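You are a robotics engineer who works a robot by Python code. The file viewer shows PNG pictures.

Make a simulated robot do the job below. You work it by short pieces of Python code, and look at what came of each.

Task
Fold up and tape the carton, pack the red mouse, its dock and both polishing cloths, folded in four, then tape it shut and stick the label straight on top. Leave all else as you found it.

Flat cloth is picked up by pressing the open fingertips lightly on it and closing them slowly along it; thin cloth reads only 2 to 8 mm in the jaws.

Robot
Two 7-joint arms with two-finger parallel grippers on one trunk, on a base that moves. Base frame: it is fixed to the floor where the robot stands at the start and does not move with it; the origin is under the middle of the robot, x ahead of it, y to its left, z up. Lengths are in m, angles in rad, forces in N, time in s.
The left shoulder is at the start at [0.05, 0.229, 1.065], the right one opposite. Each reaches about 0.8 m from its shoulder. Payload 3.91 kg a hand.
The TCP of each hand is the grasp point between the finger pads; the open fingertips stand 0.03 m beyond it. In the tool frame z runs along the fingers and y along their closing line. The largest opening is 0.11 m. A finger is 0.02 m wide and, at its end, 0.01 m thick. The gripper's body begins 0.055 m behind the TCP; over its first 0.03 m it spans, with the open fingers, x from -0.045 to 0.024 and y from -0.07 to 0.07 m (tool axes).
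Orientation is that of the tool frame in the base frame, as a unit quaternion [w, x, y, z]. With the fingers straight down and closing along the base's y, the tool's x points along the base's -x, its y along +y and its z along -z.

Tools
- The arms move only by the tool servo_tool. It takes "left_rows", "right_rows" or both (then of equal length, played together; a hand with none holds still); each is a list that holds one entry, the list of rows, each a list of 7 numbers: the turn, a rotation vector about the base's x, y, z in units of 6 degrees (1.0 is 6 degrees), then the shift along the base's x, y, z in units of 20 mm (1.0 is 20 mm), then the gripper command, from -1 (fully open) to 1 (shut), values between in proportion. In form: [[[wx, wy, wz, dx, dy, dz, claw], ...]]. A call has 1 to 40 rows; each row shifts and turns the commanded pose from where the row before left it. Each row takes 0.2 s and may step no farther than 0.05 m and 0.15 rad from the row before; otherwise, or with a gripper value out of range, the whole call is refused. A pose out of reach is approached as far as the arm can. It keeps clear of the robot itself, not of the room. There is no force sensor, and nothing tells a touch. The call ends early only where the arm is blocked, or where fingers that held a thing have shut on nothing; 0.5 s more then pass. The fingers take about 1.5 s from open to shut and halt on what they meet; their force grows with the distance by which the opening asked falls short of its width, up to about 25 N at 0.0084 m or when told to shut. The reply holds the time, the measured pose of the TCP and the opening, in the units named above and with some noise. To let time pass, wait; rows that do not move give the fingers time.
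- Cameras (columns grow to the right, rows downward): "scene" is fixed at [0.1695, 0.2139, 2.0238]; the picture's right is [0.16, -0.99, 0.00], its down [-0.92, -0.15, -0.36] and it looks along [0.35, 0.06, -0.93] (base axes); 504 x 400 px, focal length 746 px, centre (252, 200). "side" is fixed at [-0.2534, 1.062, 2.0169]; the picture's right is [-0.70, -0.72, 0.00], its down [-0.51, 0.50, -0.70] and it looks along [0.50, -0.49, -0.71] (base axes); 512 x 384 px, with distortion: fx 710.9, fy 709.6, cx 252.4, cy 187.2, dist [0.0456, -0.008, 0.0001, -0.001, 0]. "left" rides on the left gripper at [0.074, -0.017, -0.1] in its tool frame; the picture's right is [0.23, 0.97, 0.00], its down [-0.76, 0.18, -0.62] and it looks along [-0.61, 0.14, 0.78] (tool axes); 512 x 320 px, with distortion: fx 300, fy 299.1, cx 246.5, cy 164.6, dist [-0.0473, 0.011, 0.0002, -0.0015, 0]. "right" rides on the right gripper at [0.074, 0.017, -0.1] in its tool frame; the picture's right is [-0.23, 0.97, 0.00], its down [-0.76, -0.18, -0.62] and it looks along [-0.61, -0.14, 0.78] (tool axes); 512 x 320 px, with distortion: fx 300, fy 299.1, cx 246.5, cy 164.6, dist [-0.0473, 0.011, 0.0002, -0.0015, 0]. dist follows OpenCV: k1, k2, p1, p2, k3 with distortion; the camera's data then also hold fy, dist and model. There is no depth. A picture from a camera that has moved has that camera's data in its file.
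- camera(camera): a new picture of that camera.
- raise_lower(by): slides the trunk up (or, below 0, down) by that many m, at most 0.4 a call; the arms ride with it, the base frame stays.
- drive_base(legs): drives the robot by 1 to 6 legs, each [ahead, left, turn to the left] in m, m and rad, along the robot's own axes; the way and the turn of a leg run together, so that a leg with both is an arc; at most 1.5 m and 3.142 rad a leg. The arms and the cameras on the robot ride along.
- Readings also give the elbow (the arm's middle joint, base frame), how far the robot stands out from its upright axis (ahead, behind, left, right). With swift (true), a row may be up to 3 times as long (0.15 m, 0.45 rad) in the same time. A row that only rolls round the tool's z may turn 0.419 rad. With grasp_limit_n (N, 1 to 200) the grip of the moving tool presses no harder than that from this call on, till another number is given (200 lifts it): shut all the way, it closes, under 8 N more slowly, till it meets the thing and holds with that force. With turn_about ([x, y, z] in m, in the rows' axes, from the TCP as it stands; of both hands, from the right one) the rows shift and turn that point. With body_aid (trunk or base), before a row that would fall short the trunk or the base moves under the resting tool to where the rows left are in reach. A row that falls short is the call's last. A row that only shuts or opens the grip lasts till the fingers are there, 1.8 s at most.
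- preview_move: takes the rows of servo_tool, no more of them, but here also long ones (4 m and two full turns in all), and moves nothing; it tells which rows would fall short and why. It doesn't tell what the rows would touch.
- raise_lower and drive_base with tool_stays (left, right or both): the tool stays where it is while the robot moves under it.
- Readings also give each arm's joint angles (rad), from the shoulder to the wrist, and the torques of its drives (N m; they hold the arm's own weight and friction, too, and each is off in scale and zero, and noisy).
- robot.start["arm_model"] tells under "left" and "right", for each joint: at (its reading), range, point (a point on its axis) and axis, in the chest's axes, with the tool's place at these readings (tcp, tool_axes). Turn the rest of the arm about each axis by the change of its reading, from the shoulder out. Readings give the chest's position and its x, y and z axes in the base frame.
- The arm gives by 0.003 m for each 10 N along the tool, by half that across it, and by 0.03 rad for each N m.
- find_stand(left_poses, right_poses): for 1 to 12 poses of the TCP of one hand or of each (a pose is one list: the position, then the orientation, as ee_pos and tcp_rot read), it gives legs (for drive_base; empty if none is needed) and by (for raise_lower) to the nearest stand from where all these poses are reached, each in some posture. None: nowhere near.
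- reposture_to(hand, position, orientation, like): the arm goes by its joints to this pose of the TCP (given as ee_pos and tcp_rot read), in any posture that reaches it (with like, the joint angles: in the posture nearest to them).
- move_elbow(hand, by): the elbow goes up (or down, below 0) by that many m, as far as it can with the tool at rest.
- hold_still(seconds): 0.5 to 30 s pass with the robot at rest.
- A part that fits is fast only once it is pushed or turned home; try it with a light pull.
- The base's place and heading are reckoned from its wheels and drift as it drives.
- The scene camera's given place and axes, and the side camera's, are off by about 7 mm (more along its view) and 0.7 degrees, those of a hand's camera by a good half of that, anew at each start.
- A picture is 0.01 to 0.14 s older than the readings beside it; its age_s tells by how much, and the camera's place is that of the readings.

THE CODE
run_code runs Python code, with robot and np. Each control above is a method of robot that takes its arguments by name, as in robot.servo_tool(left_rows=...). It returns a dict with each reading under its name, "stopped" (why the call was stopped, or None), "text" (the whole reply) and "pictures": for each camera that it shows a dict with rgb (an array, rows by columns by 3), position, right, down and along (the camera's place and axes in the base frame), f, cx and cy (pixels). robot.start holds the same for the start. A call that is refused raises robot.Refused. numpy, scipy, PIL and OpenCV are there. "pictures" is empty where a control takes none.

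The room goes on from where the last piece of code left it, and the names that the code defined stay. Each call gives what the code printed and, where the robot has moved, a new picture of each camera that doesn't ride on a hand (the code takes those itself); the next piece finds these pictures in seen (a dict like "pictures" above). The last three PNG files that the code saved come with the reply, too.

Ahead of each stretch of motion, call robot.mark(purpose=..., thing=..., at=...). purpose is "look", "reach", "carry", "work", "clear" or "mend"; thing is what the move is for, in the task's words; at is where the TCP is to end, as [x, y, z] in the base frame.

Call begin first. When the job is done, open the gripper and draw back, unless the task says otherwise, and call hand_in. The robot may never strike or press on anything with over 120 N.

Request:
begin()

```text
The code runs in /workdir/runs/start0.
time: 0.0
left_ee_pos: [0.3014, 0.3792, 0.9622]
left_tcp_rot: [0.002, 0.002, 1.0, 0.004]
left_grip_width: 0.11
left_joint angles: [0.358, 1.84, -0.169, 2.232, 1.881, -1.573, 0.586]
left_joint torques: [5.25, 7.86, 6.23, -1.18, 0.05, -0.11, 0.02]
left_elbow: [0.0411, 0.529, 1.1461]
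right_ee_pos: [0.4161, 0.0293, 0.9208]
right_tcp_rot: [-0.003, 0.003, 1.0, 0.0]
right_grip_width: 0.11
right_joint angles: [1.588, 0.175, -1.449, 1.614, -1.543, 1.695, -1.695]
right_joint torques: [12.47, -0.7, 7.9, 0.64, -0.01, 0.17, 0.01]
right_elbow: [0.3591, -0.2632, 1.0731]
trunk travel left (down, up): [-0.285, 0.218]
robot x, y, heading: [-0.0007, -0.0007, -0.003]
stands out: [0.46, 0.3, 0.6, 0.32]
chest position: [0.0001, 0.0001, 1.0652]
chest axes: [[1.0, 0.0, 0.0], [0.0, 1.0, 0.0], [0.0, 0.0, 1.0]]
at 0 s; pictures: scene, side
```

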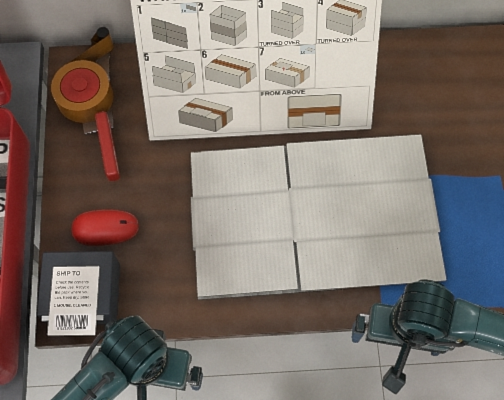

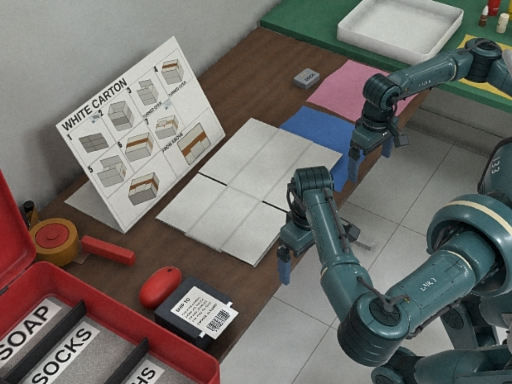

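```python
import numpy as np, cv2, os, json
from PIL import Image
print(os.getcwd())
print({k:(v if k not in('pictures','text','arm_model') else '...') for k,v in robot.start.items()})
print(robot.start['arm_model'])
def pic(c):
    r=robot.camera(camera=c)
    return r['pictures'][c]
def save(p,name,s=3,crop=None):
    a=p['rgb'] if isinstance(p,dict) else p
    if crop is not None:
        a=a[crop[1]:crop[3],crop[0]:crop[2]]
    a=cv2.resize(np.ascontiguousarray(a),None,fx=s,fy=s,interpolation=cv2.INTER_CUBIC)
    Image.fromarray(a).save(name)
P0={c:pic(c) for c in ['scene','side','left','right']}
for c in P0: print(c,{k:v for k,v in P0[c].items() if k!='rgb'})
save(P0['scene'],'scene.png');save(P0['side'],'side.png')
save(np.vstack([P0['left']['rgb'],P0['right']['rgb']]),'hands.png',2)
```

```text
/workdir/runs/start0
{'stopped': None, 'text': '...', 'time': 0.0, 'left_ee_pos': [0.3014, 0.3792, 0.9622], 'left_tcp_rot': [0.002, 0.002, 1.0, 0.004], 'left_grip_width': 0.11, 'left_joint angles': [0.358, 1.84, -0.169, 2.232, 1.881, -1.573, 0.586], 'left_joint torques': [5.25, 7.86, 6.23, -1.18, 0.05, -0.11, 0.02], 'left_elbow': [0.0411, 0.529, 1.1461], 'right_ee_pos': [0.4161, 0.0293, 0.9208], 'right_tcp_rot': [-0.003, 0.003, 1.0, 0.0], 'right_grip_width': 0.11, 'right_joint angles': [1.588, 0.175, -1.449, 1.614, -1.543, 1.695, -1.695], 'right_joint torques': [12.47, -0.7, 7.9, 0.64, -0.01, 0.17, 0.01], 'right_elbow': [0.3591, -0.2632, 1.0731], 'trunk travel left (down, up)': [-0.285, 0.218], 'robot x, y, heading': [-0.0007, -0.0007, -0.003], 'stands out': [0.46, 0.3, 0.6, 0.32], 'chest position': [0.0001, 0.0001, 1.0652], 'chest axes': [[1.0, 0.0, 0.0], [0.0, 1.0, 0.0], [0.0, 0.0, 1.0]], 'pictures': '...', 'arm_model': '...'}
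{'left': {'at': [0.35832, 1.8401, -0.17017, 2.23245, 1.88216, -1.57219, 0.58678], 'range': [[-1.15192, 2.96706], [-0.40143, 2.56563], [-2.56563, 2.56563], [0.03491, 2.51327], [-2.86234, 2.86234], [-2.00713, 2.00713], [-3.00197, 3.00197]], 'point': [[0.05, 0.1646, 0.0], [0.05, 0.229, 0.0], [0.0413, 0.3186, 0.0232], [0.0407, 0.5287, 0.0811], [0.131, 0.491, 0.0873], [0.3005, 0.3775, 0.0871], [0.3006, 0.378, 0.0321]], 'axis': [[0.0, -1.0, 0.0], [0.9365, 0.0, 0.3506], [0.0933, -0.9639, -0.2492], [0.1746, 0.2623, -0.9491], [-0.8307, 0.5568, 0.001], [-0.5567, -0.8306, -0.0092], [-0.0032, -0.009, 1.0]], 'slides': [False, False, False, False, False, False, False], 'tcp': [0.3011, 0.3792, -0.1029], 'tool_axes': [[-1.0, 0.0038, -0.0031], [0.0037, 1.0, 0.009], [0.0032, 0.009, -1.0]]}, 'right': {'at': [1.58877, 0.17506, -1.4488, 1.61373, -1.54305, 1.69524, -1.69384], 'range': [[-1.15192, 2.96706], [-0.40143, 2.56563], [-2.56563, 2.56563], [0.03491, 2.51327], [-2.86234, 2.86234], [-2.00713, 2.00713], [-3.00197, 3.00197]], 'point': [[0.05, -0.1646, 0.0], [0.05, -0.229, 0.0], [0.1416, -0.2452, 0.0016], [0.3586, -0.2634, 0.008], [0.3907, -0.1716, 0.0203], [0.4169, 0.0291, 0.0456], [0.4166, 0.0292, -0.0094]], 'axis': [[0.0, -1.0, 0.0], [0.0179, 0.0, -0.9998], [0.9846, -0.1741, 0.0176], [-0.0389, -0.1198, 0.992], [0.1281, 0.984, 0.1238], [-0.9917, 0.1286, 0.0046], [-0.0046, 0.0004, -1.0]], 'slides': [False, False, False, False, False, False, False], 'tcp': [0.416, 0.0292, -0.1444], 'tool_axes': [[-1.0, 0.0058, 0.0046], [0.0058, 1.0, 0.0003], [-0.0046, 0.0004, -1.0]]}}
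scene {'position': array([0.1695, 0.2139, 2.0238]), 'right': array([ 0.1594, -0.9872,  0.    ]), 'down': array([-0.9225, -0.1489, -0.3561]), 'along': array([ 0.3515,  0.0568, -0.9345]), 'f': 746.4, 'cx': 252.0, 'cy': 200.0, 'age_s': 0.038}
side {'position': array([-0.2534,  1.062 ,  2.0169]), 'right': array([-0.6969, -0.7172,  0.    ]), 'down': array([-0.51  ,  0.4956, -0.7031]), 'along': array([ 0.5042, -0.49  , -0.7111]), 'f': 710.9, 'cx': 252.4, 'cy': 187.2, 'fy': 709.6, 'dist': array([ 0.0456, -0.008 ,  0.0001, -0.001 ,  0.    ]), 'model': 'radial', 'age_s': 0.039}
left {'position': array([0.2267, 0.3615, 1.0615]), 'right': array([-0.2243,  0.9745,  0.0098]), 'down': array([0.7605, 0.1686, 0.6271]), 'along': array([ 0.6094,  0.1481, -0.7789]), 'f': 300.0, 'cx': 246.5, 'cy': 164.6, 'fy': 299.1, 'dist': array([-0.0473,  0.011 ,  0.0002, -0.0015,  0.    ]), 'model': 'radial', 'age_s': 0.031}
right {'position': array([0.3431, 0.0471, 1.0215]), 'right': array([2.321e-01, 9.727e-01, 8.000e-04]), 'down': array([ 0.7639, -0.1828,  0.6189]), 'along': array([ 0.6022, -0.1431, -0.7854]), 'f': 300.0, 'cx': 246.5, 'cy': 164.6, 'fy': 299.1, 'dist': array([-0.0473,  0.011 ,  0.0002, -0.0015,  0.    ]), 'model': 'radial', 'age_s': 0.054}
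at 0 s; pictures: scene.png, side.png, hands.png
```

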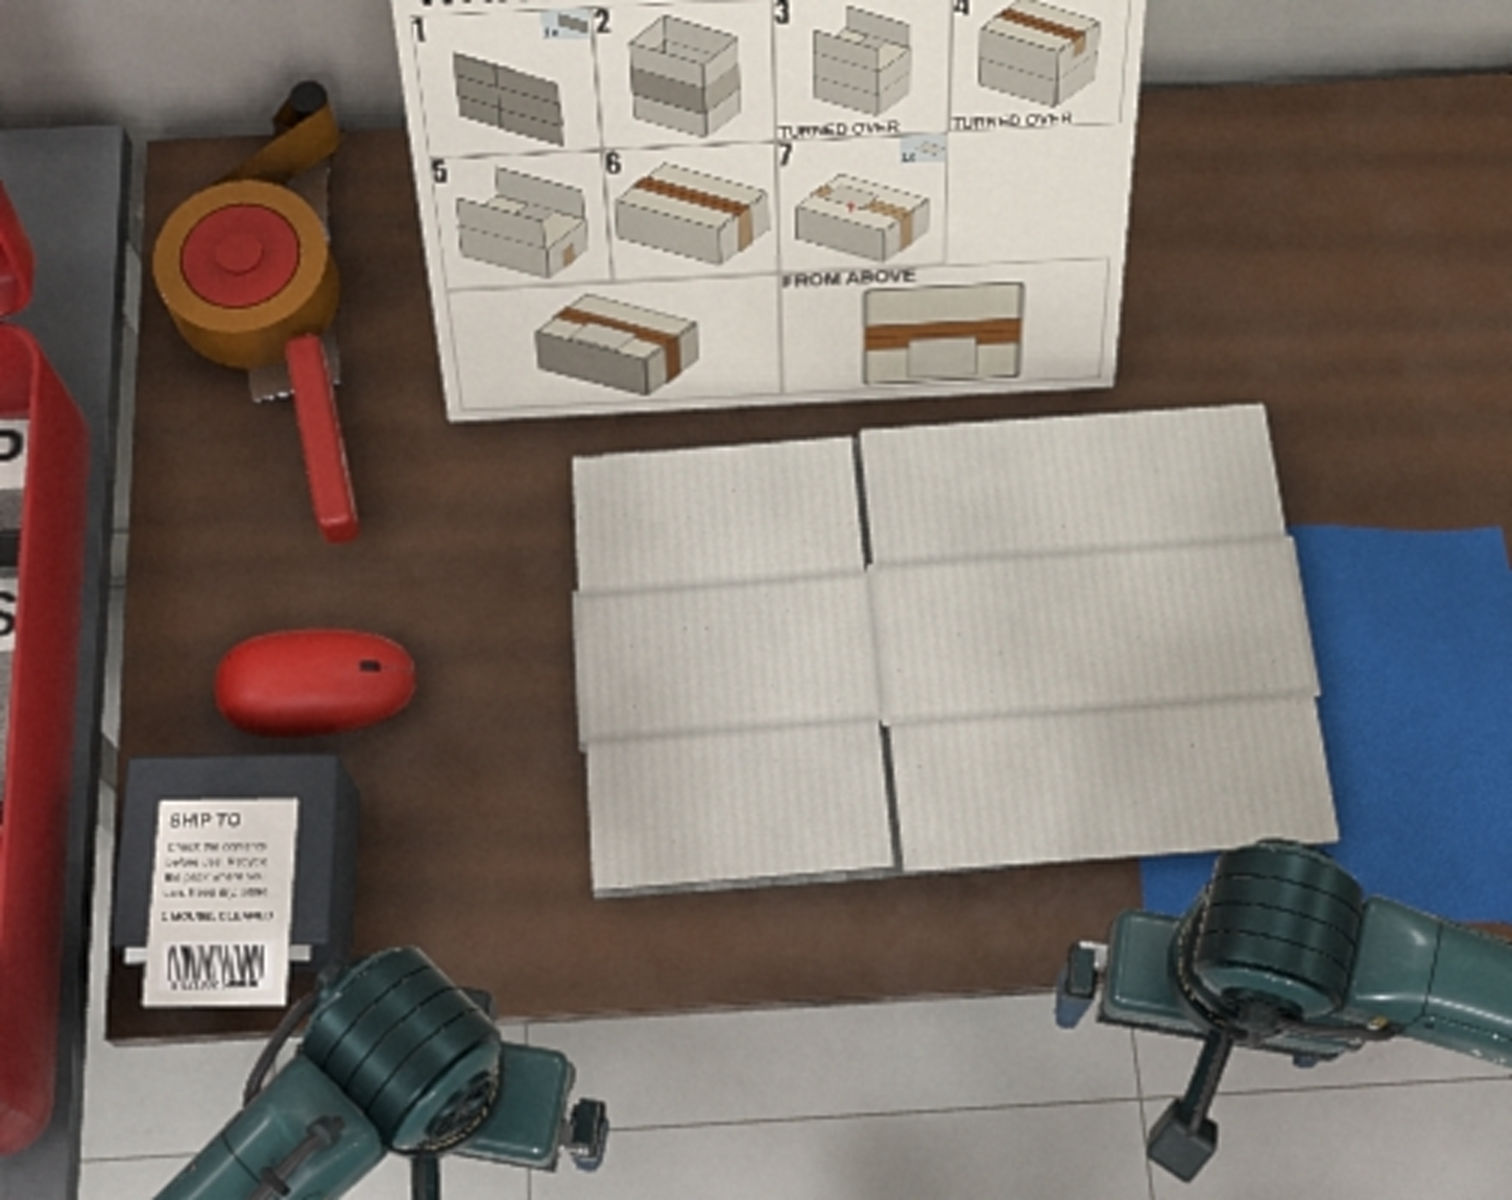

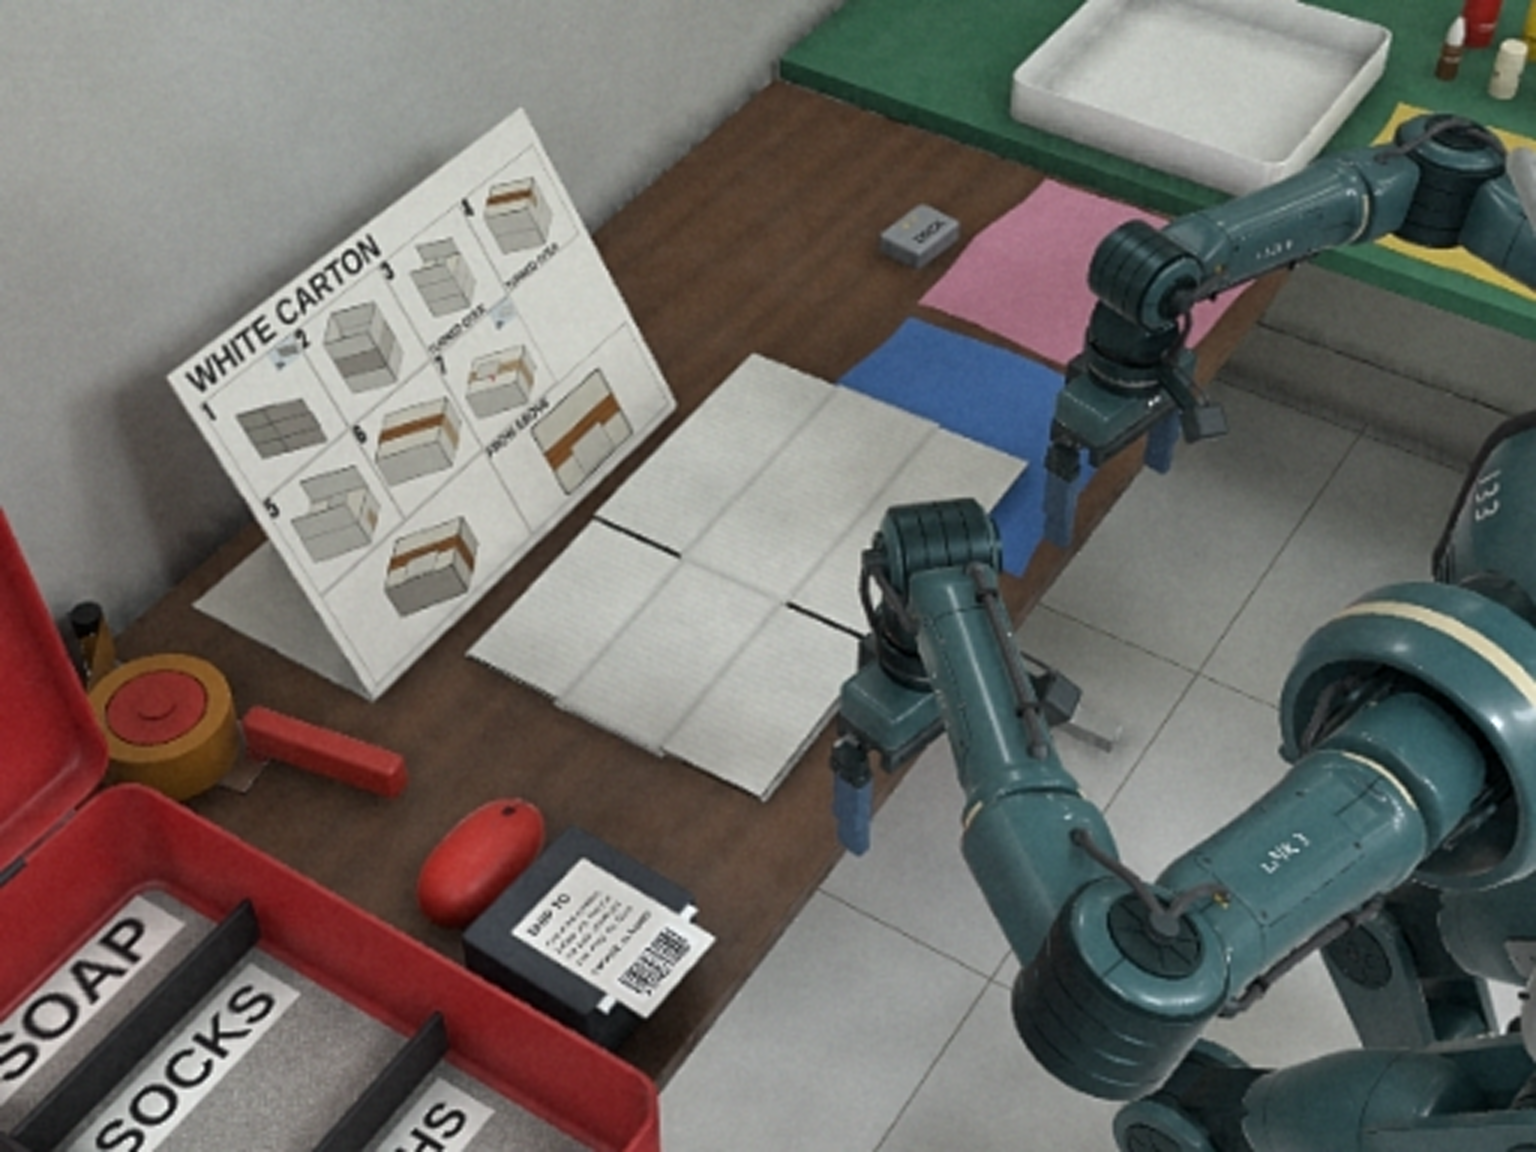

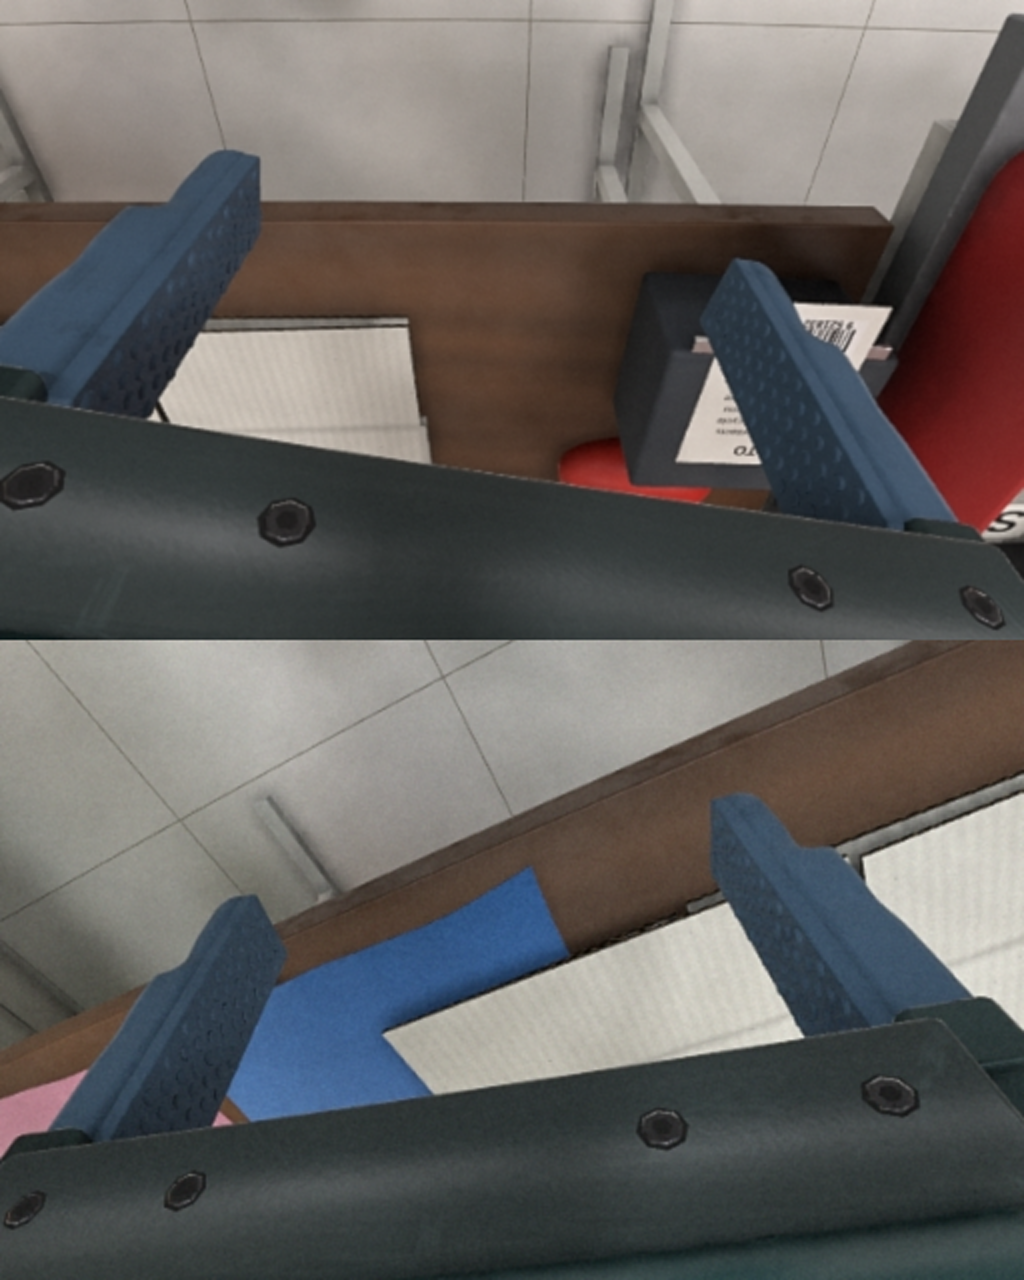

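```python
def picavg(c,n=8):
    ps=[pic(c) for i in range(n)]
    p=dict(ps[-1]); p['rgb']=np.clip(np.mean([q['rgb'].astype(float) for q in ps],0),0,255).astype(np.uint8)
    return p
A0={c:picavg(c,10) for c in ['scene','side','left','right']}
save(A0['scene'],'a.png',6,(125,0,385,145))
save(A0['side'],'b.png',6,(50,30,235,240))
save(A0['scene'],'c.png',7,(30,10,160,200))
r=robot.camera(camera='scene'); print(r['text'])
```

```text
taken
at 0 s; pictures: a.png, b.png, c.png
```

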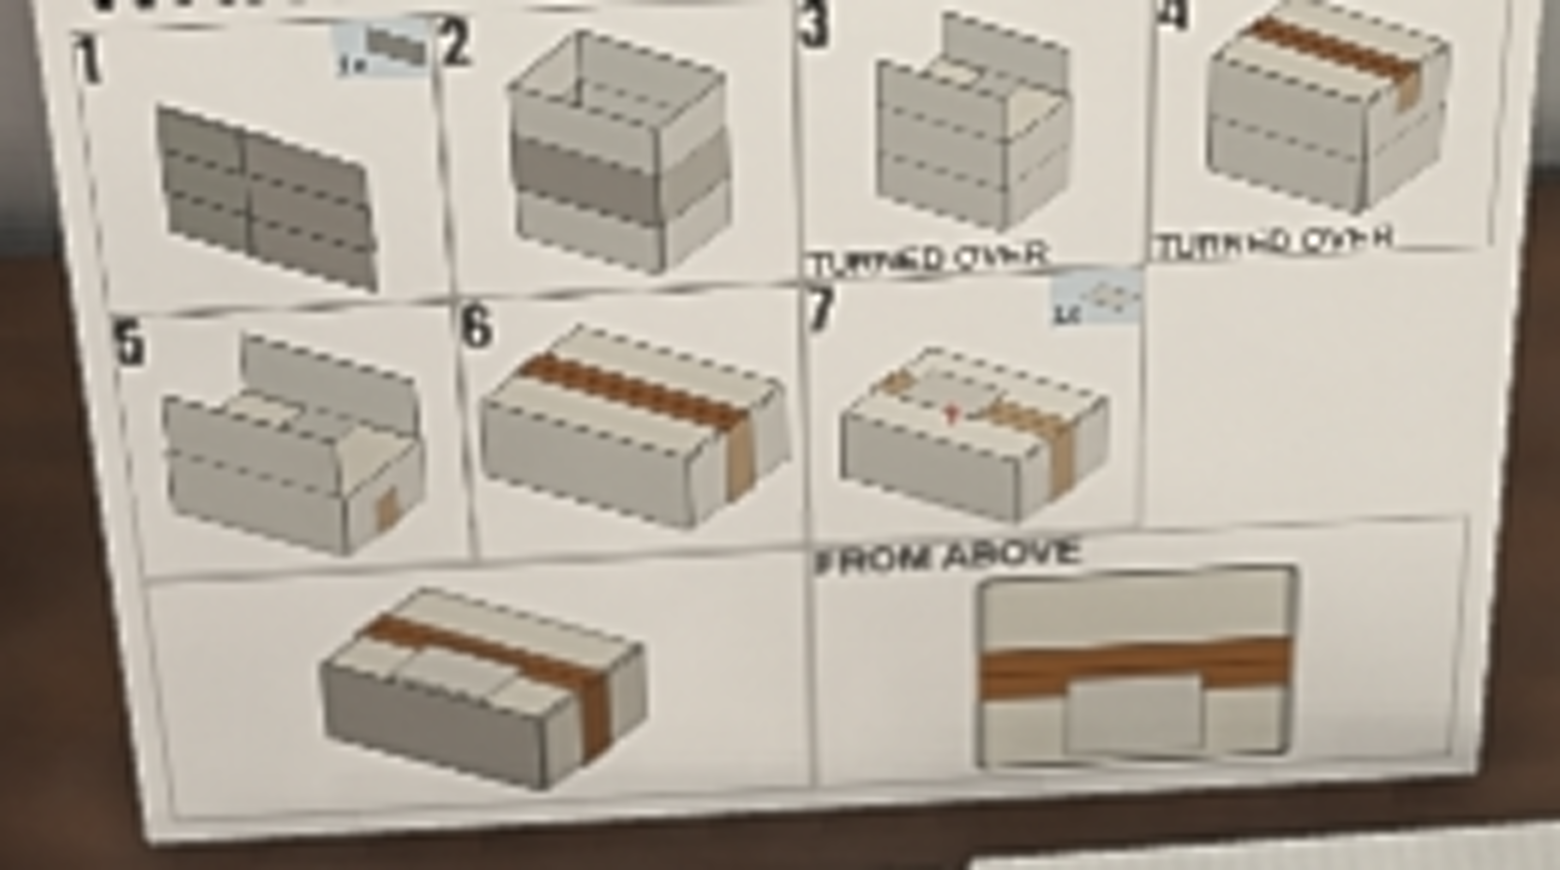

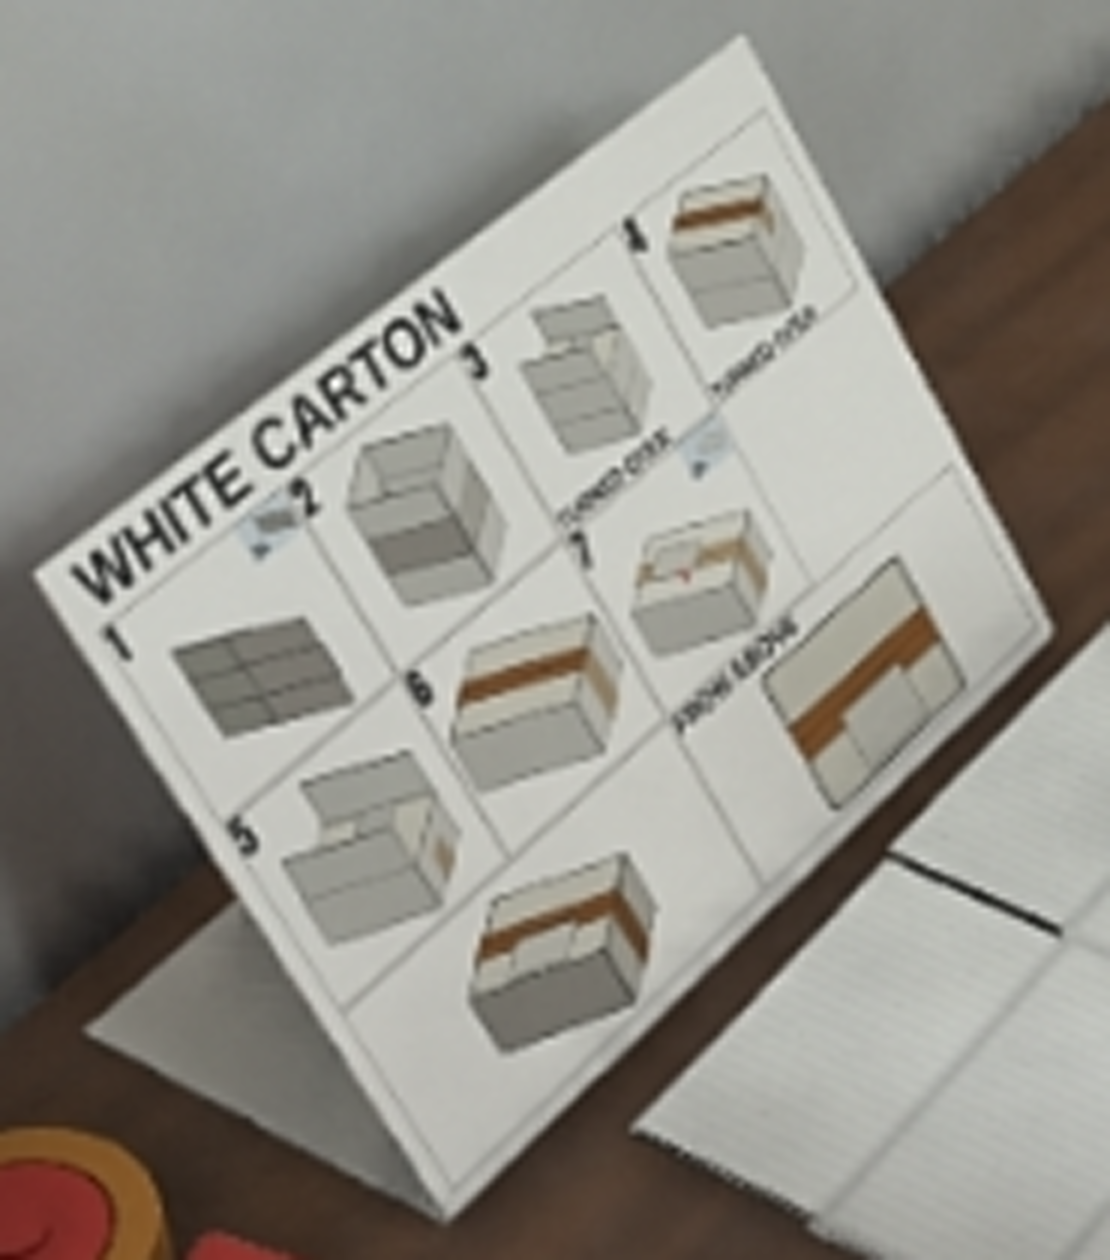

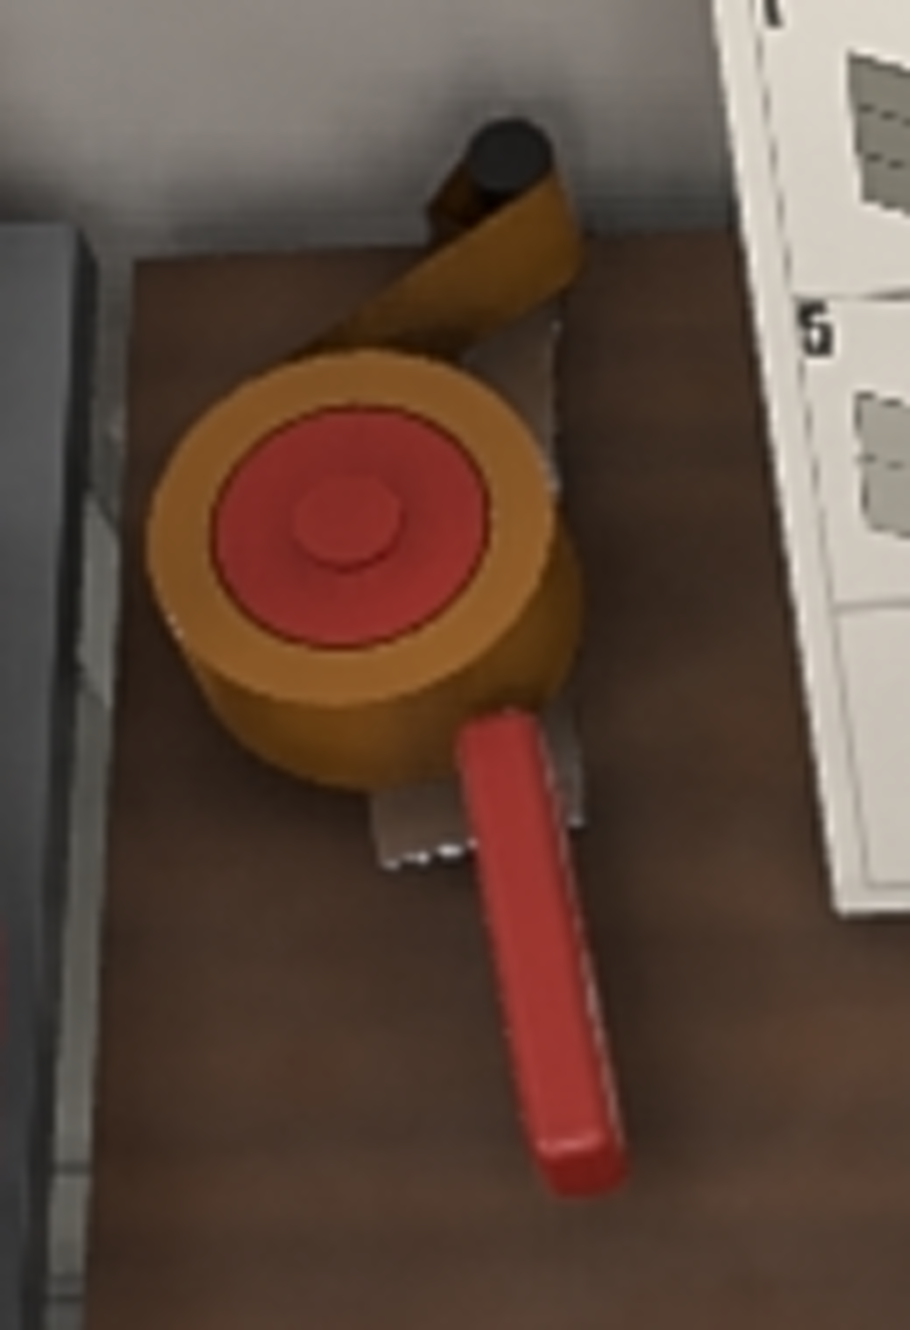

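```python
def ray(p,uv):
    fx=p['f']; fy=p.get('fy',fx)
    K=np.array([[fx,0,p['cx']],[0,fy,p['cy']],[0,0,1]],float)
    d=np.array(p.get('dist',np.zeros(5)),float)
    xy=cv2.undistortPoints(np.array([[uv]],float),K,d)[0,0]
    v=xy[0]*np.array(p['right'])+xy[1]*np.array(p['down'])+np.array(p['along'])
    return np.array(p['position'],float),v/np.linalg.norm(v)
def onz(p,uv,z):
    o,v=ray(p,uv); return o+v*(z-o[2])/v[2]
def onplane(p,uv,pt,n):
    o,v=ray(p,uv); n=np.array(n,float); return o+v*((np.array(pt)-o)@n)/(v@n)
def tri(*obs):
    A=np.zeros((3,3));b=np.zeros(3);rs=[]
    for p,uv in obs:
        o,v=ray(p,uv);M=np.eye(3)-np.outer(v,v);A+=M;b+=M@o;rs.append((o,M))
    x=np.linalg.solve(A,b)
    return x,[float(np.linalg.norm(M@(x-o))) for o,M in rs]
def proj(p,X):
    X=np.atleast_2d(np.array(X,float))-p['position']
    c=np.stack([X@p['right'],X@p['down'],X@p['along']],1)
    fx=p['f']; fy=p.get('fy',fx)
    K=np.array([[fx,0,p['cx']],[0,fy,p['cy']],[0,0,1]],float)
    d=np.array(p.get('dist',np.zeros(5)),float)
    return cv2.projectPoints(c,np.zeros(3),np.zeros(3),K,d)[0][:,0]
np.set_printoptions(precision=4,suppress=True,linewidth=160)
def u3(x,y,s=3,o=(0,0)): return ((x+0.5)/s-0.5+o[0],(y+0.5)/s-0.5+o[1])
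sc,sd=A0['scene'],A0['side']
prs={'cartonFL':((573,458),(468,655)),'cartonFR':((1264,405),(752,353)),'cartonNL':((594,891),(763,797)),'cartonNR':((1338,841),(1026,461)),
'slitF':((857,434),(595,517)),'cardBL':((449,420),(375,699)),'cardBR':((1114,386),(676,406)),
'labelTL':((160,800),(512,931)),'labelTR':((298,798),(583,858)),'labelBL':((142,1005),(644,1018)),'labelBR':((286,1003),(715,938)),
'wheel':((370,665),(510,810)),'roller':((308,96),(86,613)),'hub':((239,253),(155,703)),'handle':((337,510),(398,762)),'blueNL':((1144,897),(1010,575)),'blueFR':((1500,527),(912,318))}
for k,(a,b) in prs.items(): print(k,*tri((sc,u3(*a)),(sd,u3(*b))))
save(A0['side'],'a.png',8,(0,185,150,280))
save(A0['side'],'b.png',6,(265,40,440,200))
save(A0['side'],'c.png',8,(130,255,250,360))
```

```text
cartonFL [0.7325 0.4234 0.7425] [0.004697779832958076, 0.0046977798329577705]
cartonFR [ 0.8388 -0.0005  0.7473] [0.007355549370474445, 0.007355549370474399]
cartonNL [0.4599 0.3581 0.7495] [0.004364175360748262, 0.004364175360748199]
cartonNR [ 0.5597 -0.0635  0.7563] [0.007647645621426317, 0.007647645621426331]
slitF [0.7747 0.2498 0.7501] [0.005623284530038332, 0.005623284530038055]
cardBL [0.7456 0.5056 0.7436] [0.004899607571361384, 0.004899607571361398]
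cardBR [0.8415 0.0934 0.7377] [0.0069738555253032455, 0.006973855525302944]
labelTL [0.456  0.5982 0.8203] [0.003988716084197939, 0.003988716084197676]
labelTR [0.47   0.5232 0.8179] [0.004093757090830529, 0.00409375709083067]
labelBL [0.3439 0.5793 0.8191] [0.00441296545557592, 0.004412965455575636]
labelBR [0.3574 0.5031 0.8183] [0.004394341852900491, 0.004394341852900486]
wheel [0.5683 0.5121 0.7712] [0.004512885072304764, 0.0045128850723045785]
roller [0.9376 0.6336 0.79  ] [0.0056238637353234555, 0.005623863735323252]
hub [0.8158 0.6483 0.7947] [0.005862668241559237, 0.00586266824155923]
handle [0.6553 0.5492 0.784 ] [0.0019866740300636915, 0.00198667403006382]
blueNL [0.5036 0.0364 0.7324] [0.004521826976130558, 0.00452182697613046]
blueFR [ 0.7817 -0.155   0.7364] [0.005569056224566029, 0.005569056224566333]
at 0 s; pictures: a.png, b.png, c.png
```

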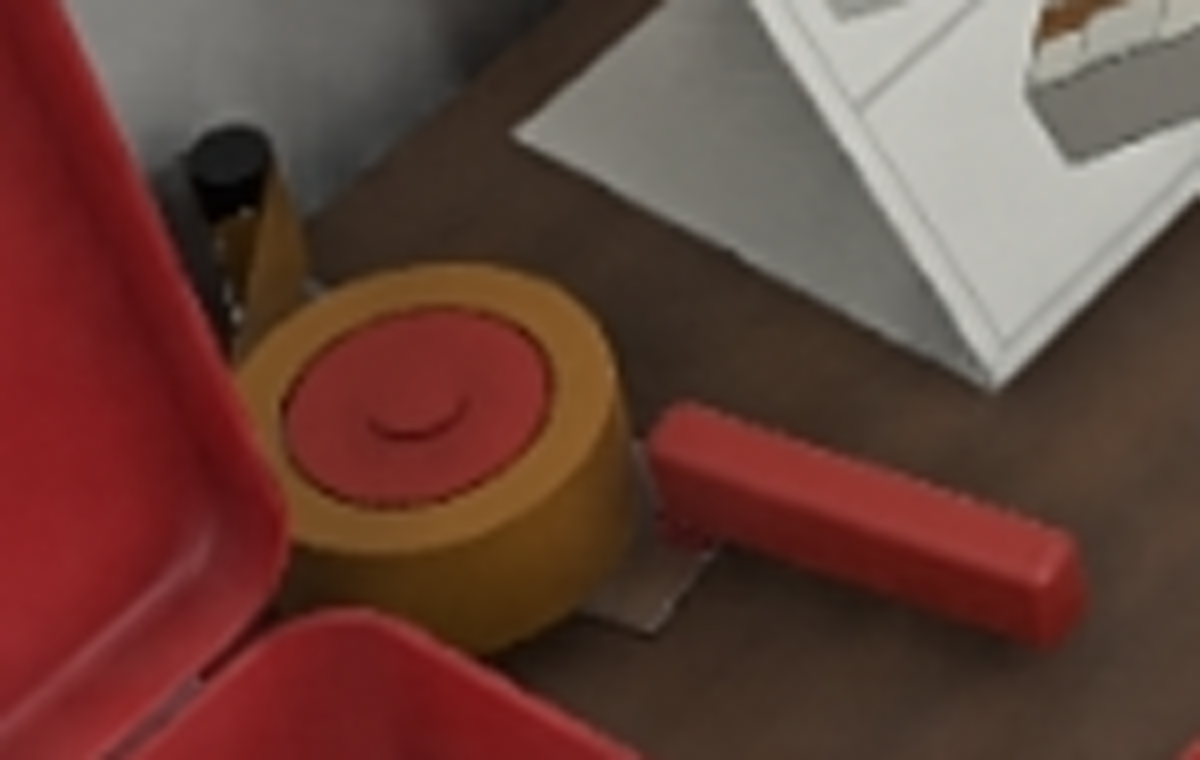

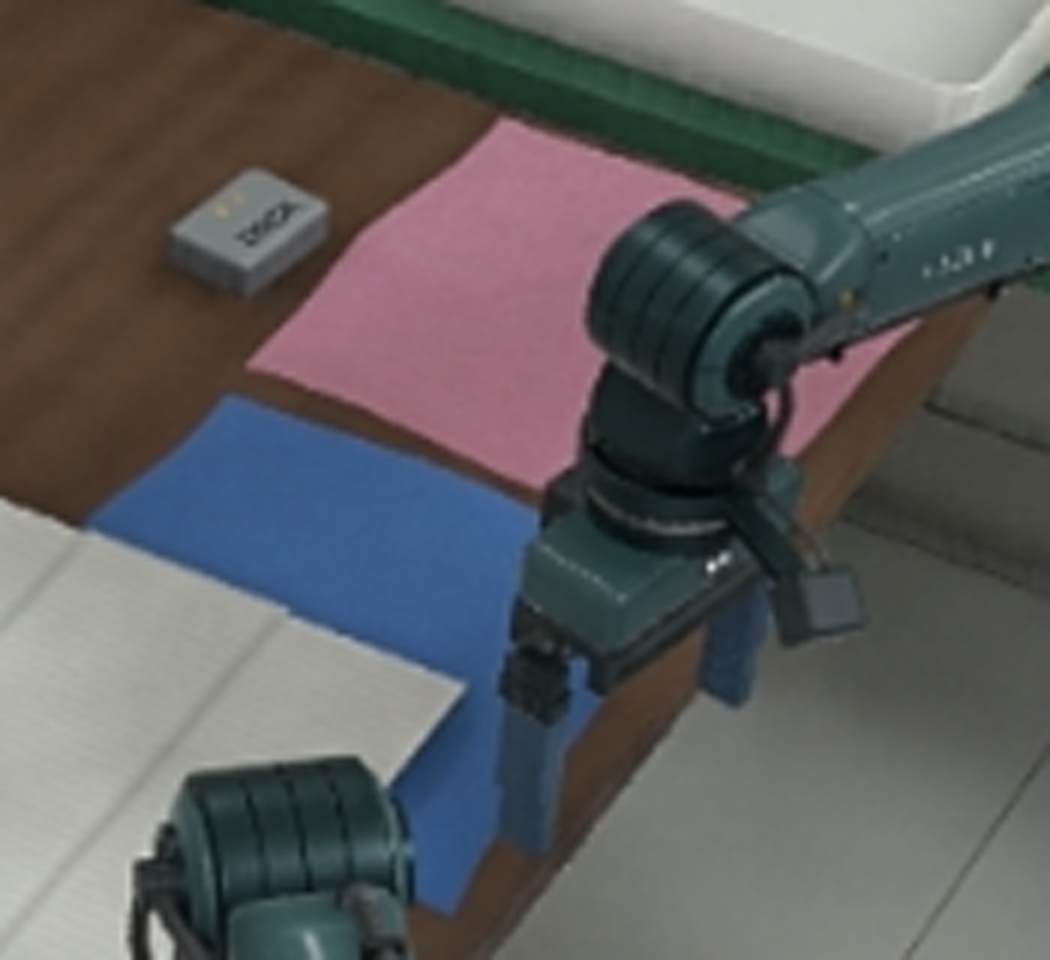

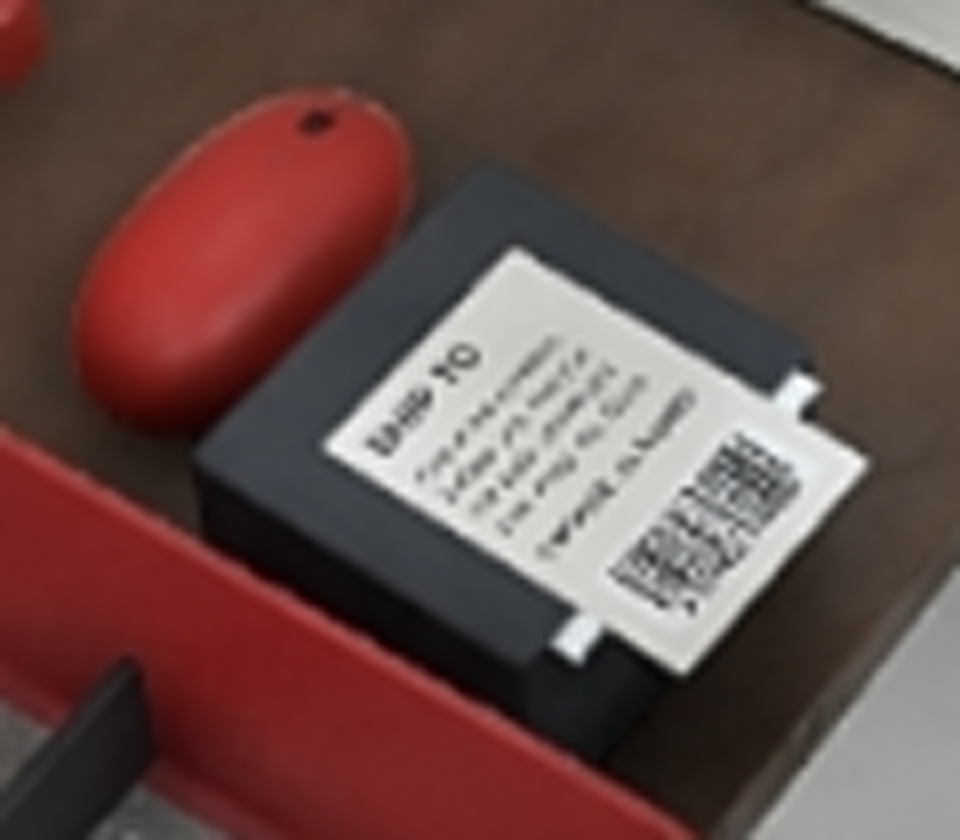

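```python
save(A0['left'],'a.png',10,(70,140,230,245))
save(A0['right'],'b.png',5,(170,50,512,240))
save(A0['scene'],'c.png',5,(180,125,460,310))
print([m for m in dir(robot) if not m.startswith('_')])
```

```text
['Refused', 'start']
at 0 s; pictures: a.png, b.png, c.png
```

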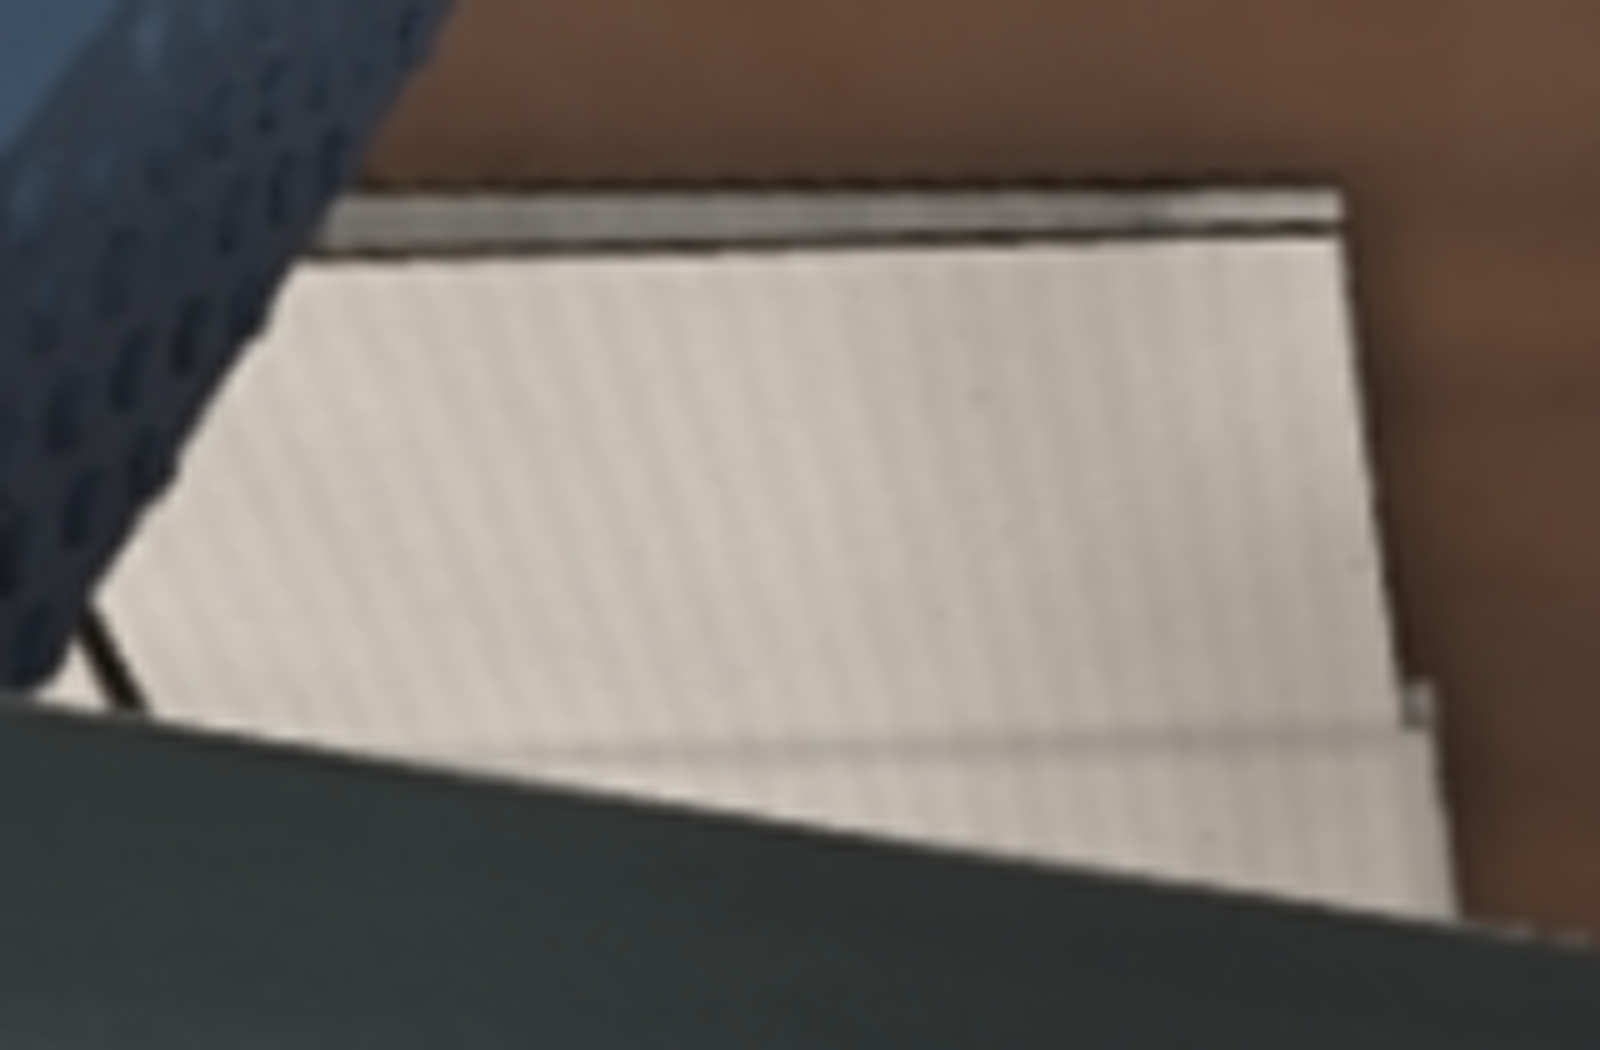

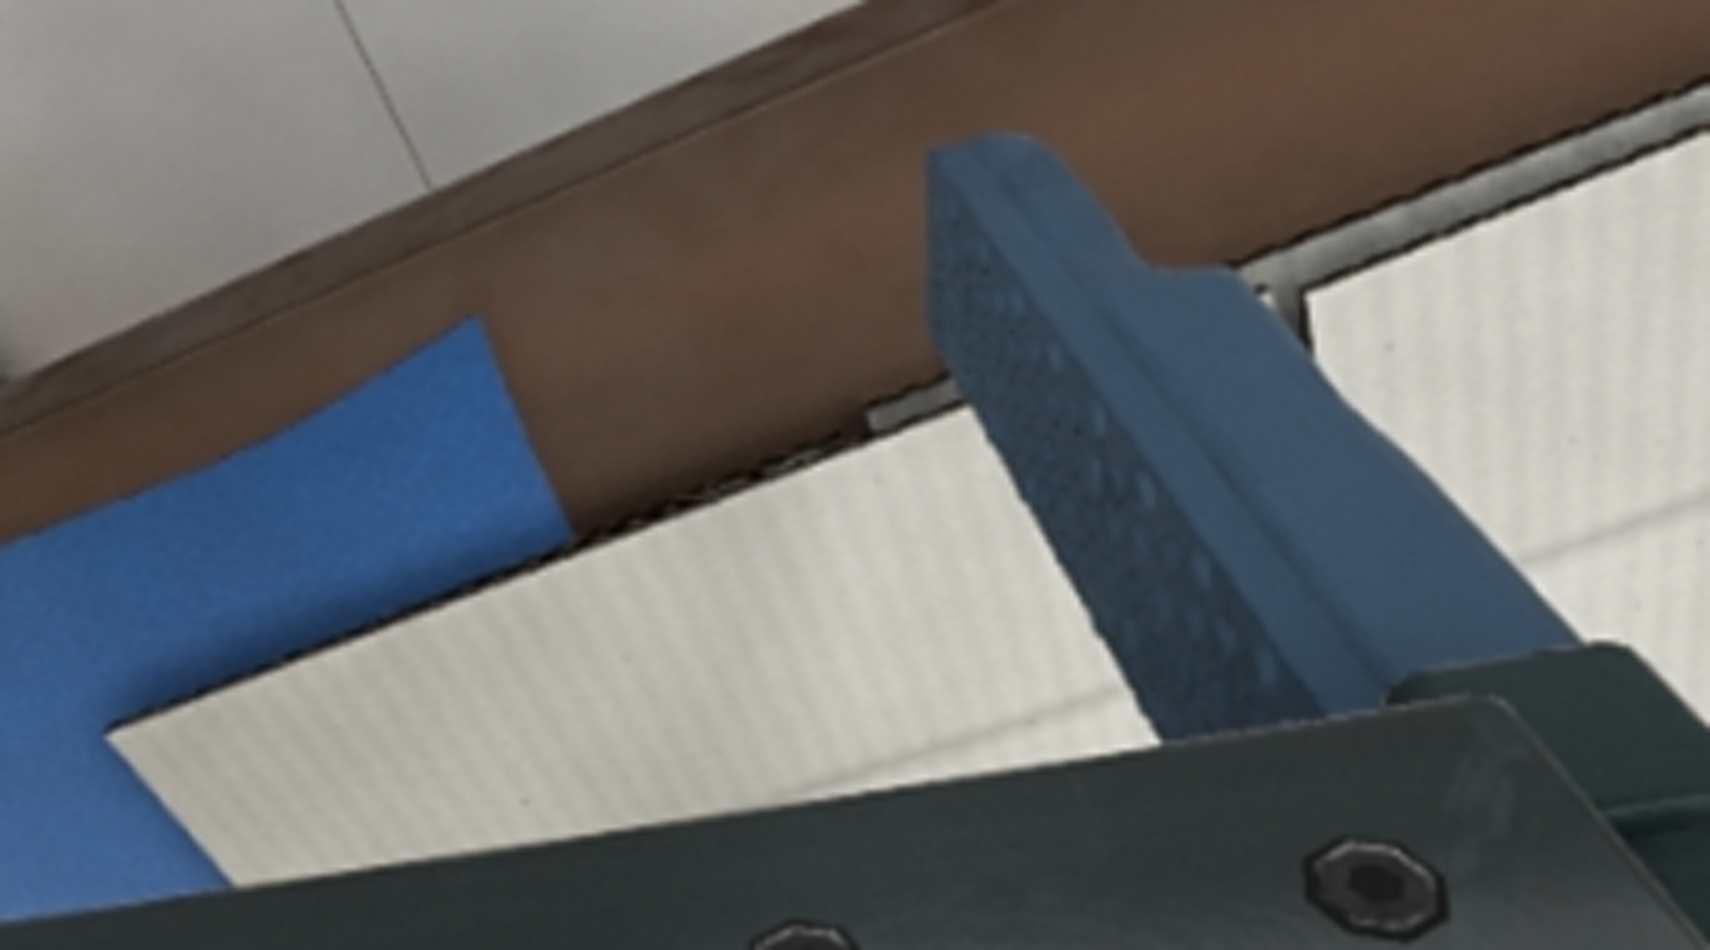

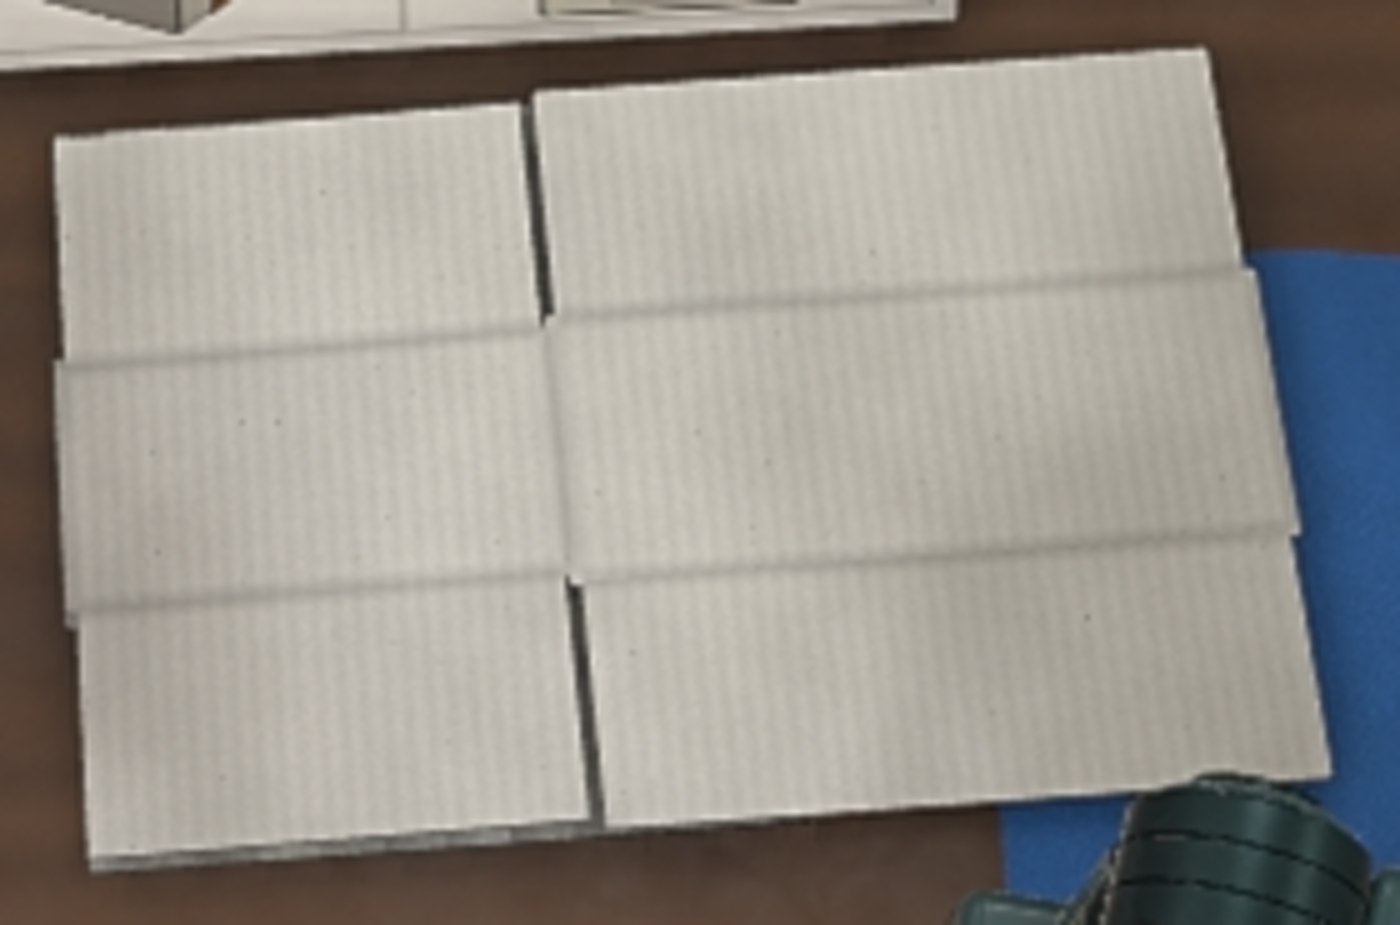

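```python
def grid(p,name,s,crop,step=10,gain=1.0,marks=None):
    a=p['rgb'] if isinstance(p,dict) else p
    a=a[crop[1]:crop[3],crop[0]:crop[2]]
    a=np.clip(a.astype(float)*gain,0,255).astype(np.uint8)
    a=cv2.resize(np.ascontiguousarray(a),None,fx=s,fy=s,interpolation=cv2.INTER_CUBIC)
    if marks is not None:
        for m in marks:
            cv2.circle(a,(int((m[0]-crop[0]+.5)*s),int((m[1]-crop[1]+.5)*s)),3,(0,255,0),-1)
    if name: Image.fromarray(a).save(name)
    return a
def subpix(p,uv,w=3):
    g=cv2.cvtColor(p['rgb'],cv2.COLOR_RGB2GRAY).astype(np.float32)
    c=np.array([[uv]],np.float32)
    cv2.cornerSubPix(g,c,(w,w),(-1,-1),(cv2.TERM_CRITERIA_EPS|cv2.TERM_CRITERIA_COUNT,50,0.001))
    return tuple(c[0,0].astype(float))
save(A0['left'],'a.png',6,(270,90,480,260))
save(A0['side'],'b.png',6,(145,105,400,295))
```

```text
at 0 s; pictures: a.png, b.png
```

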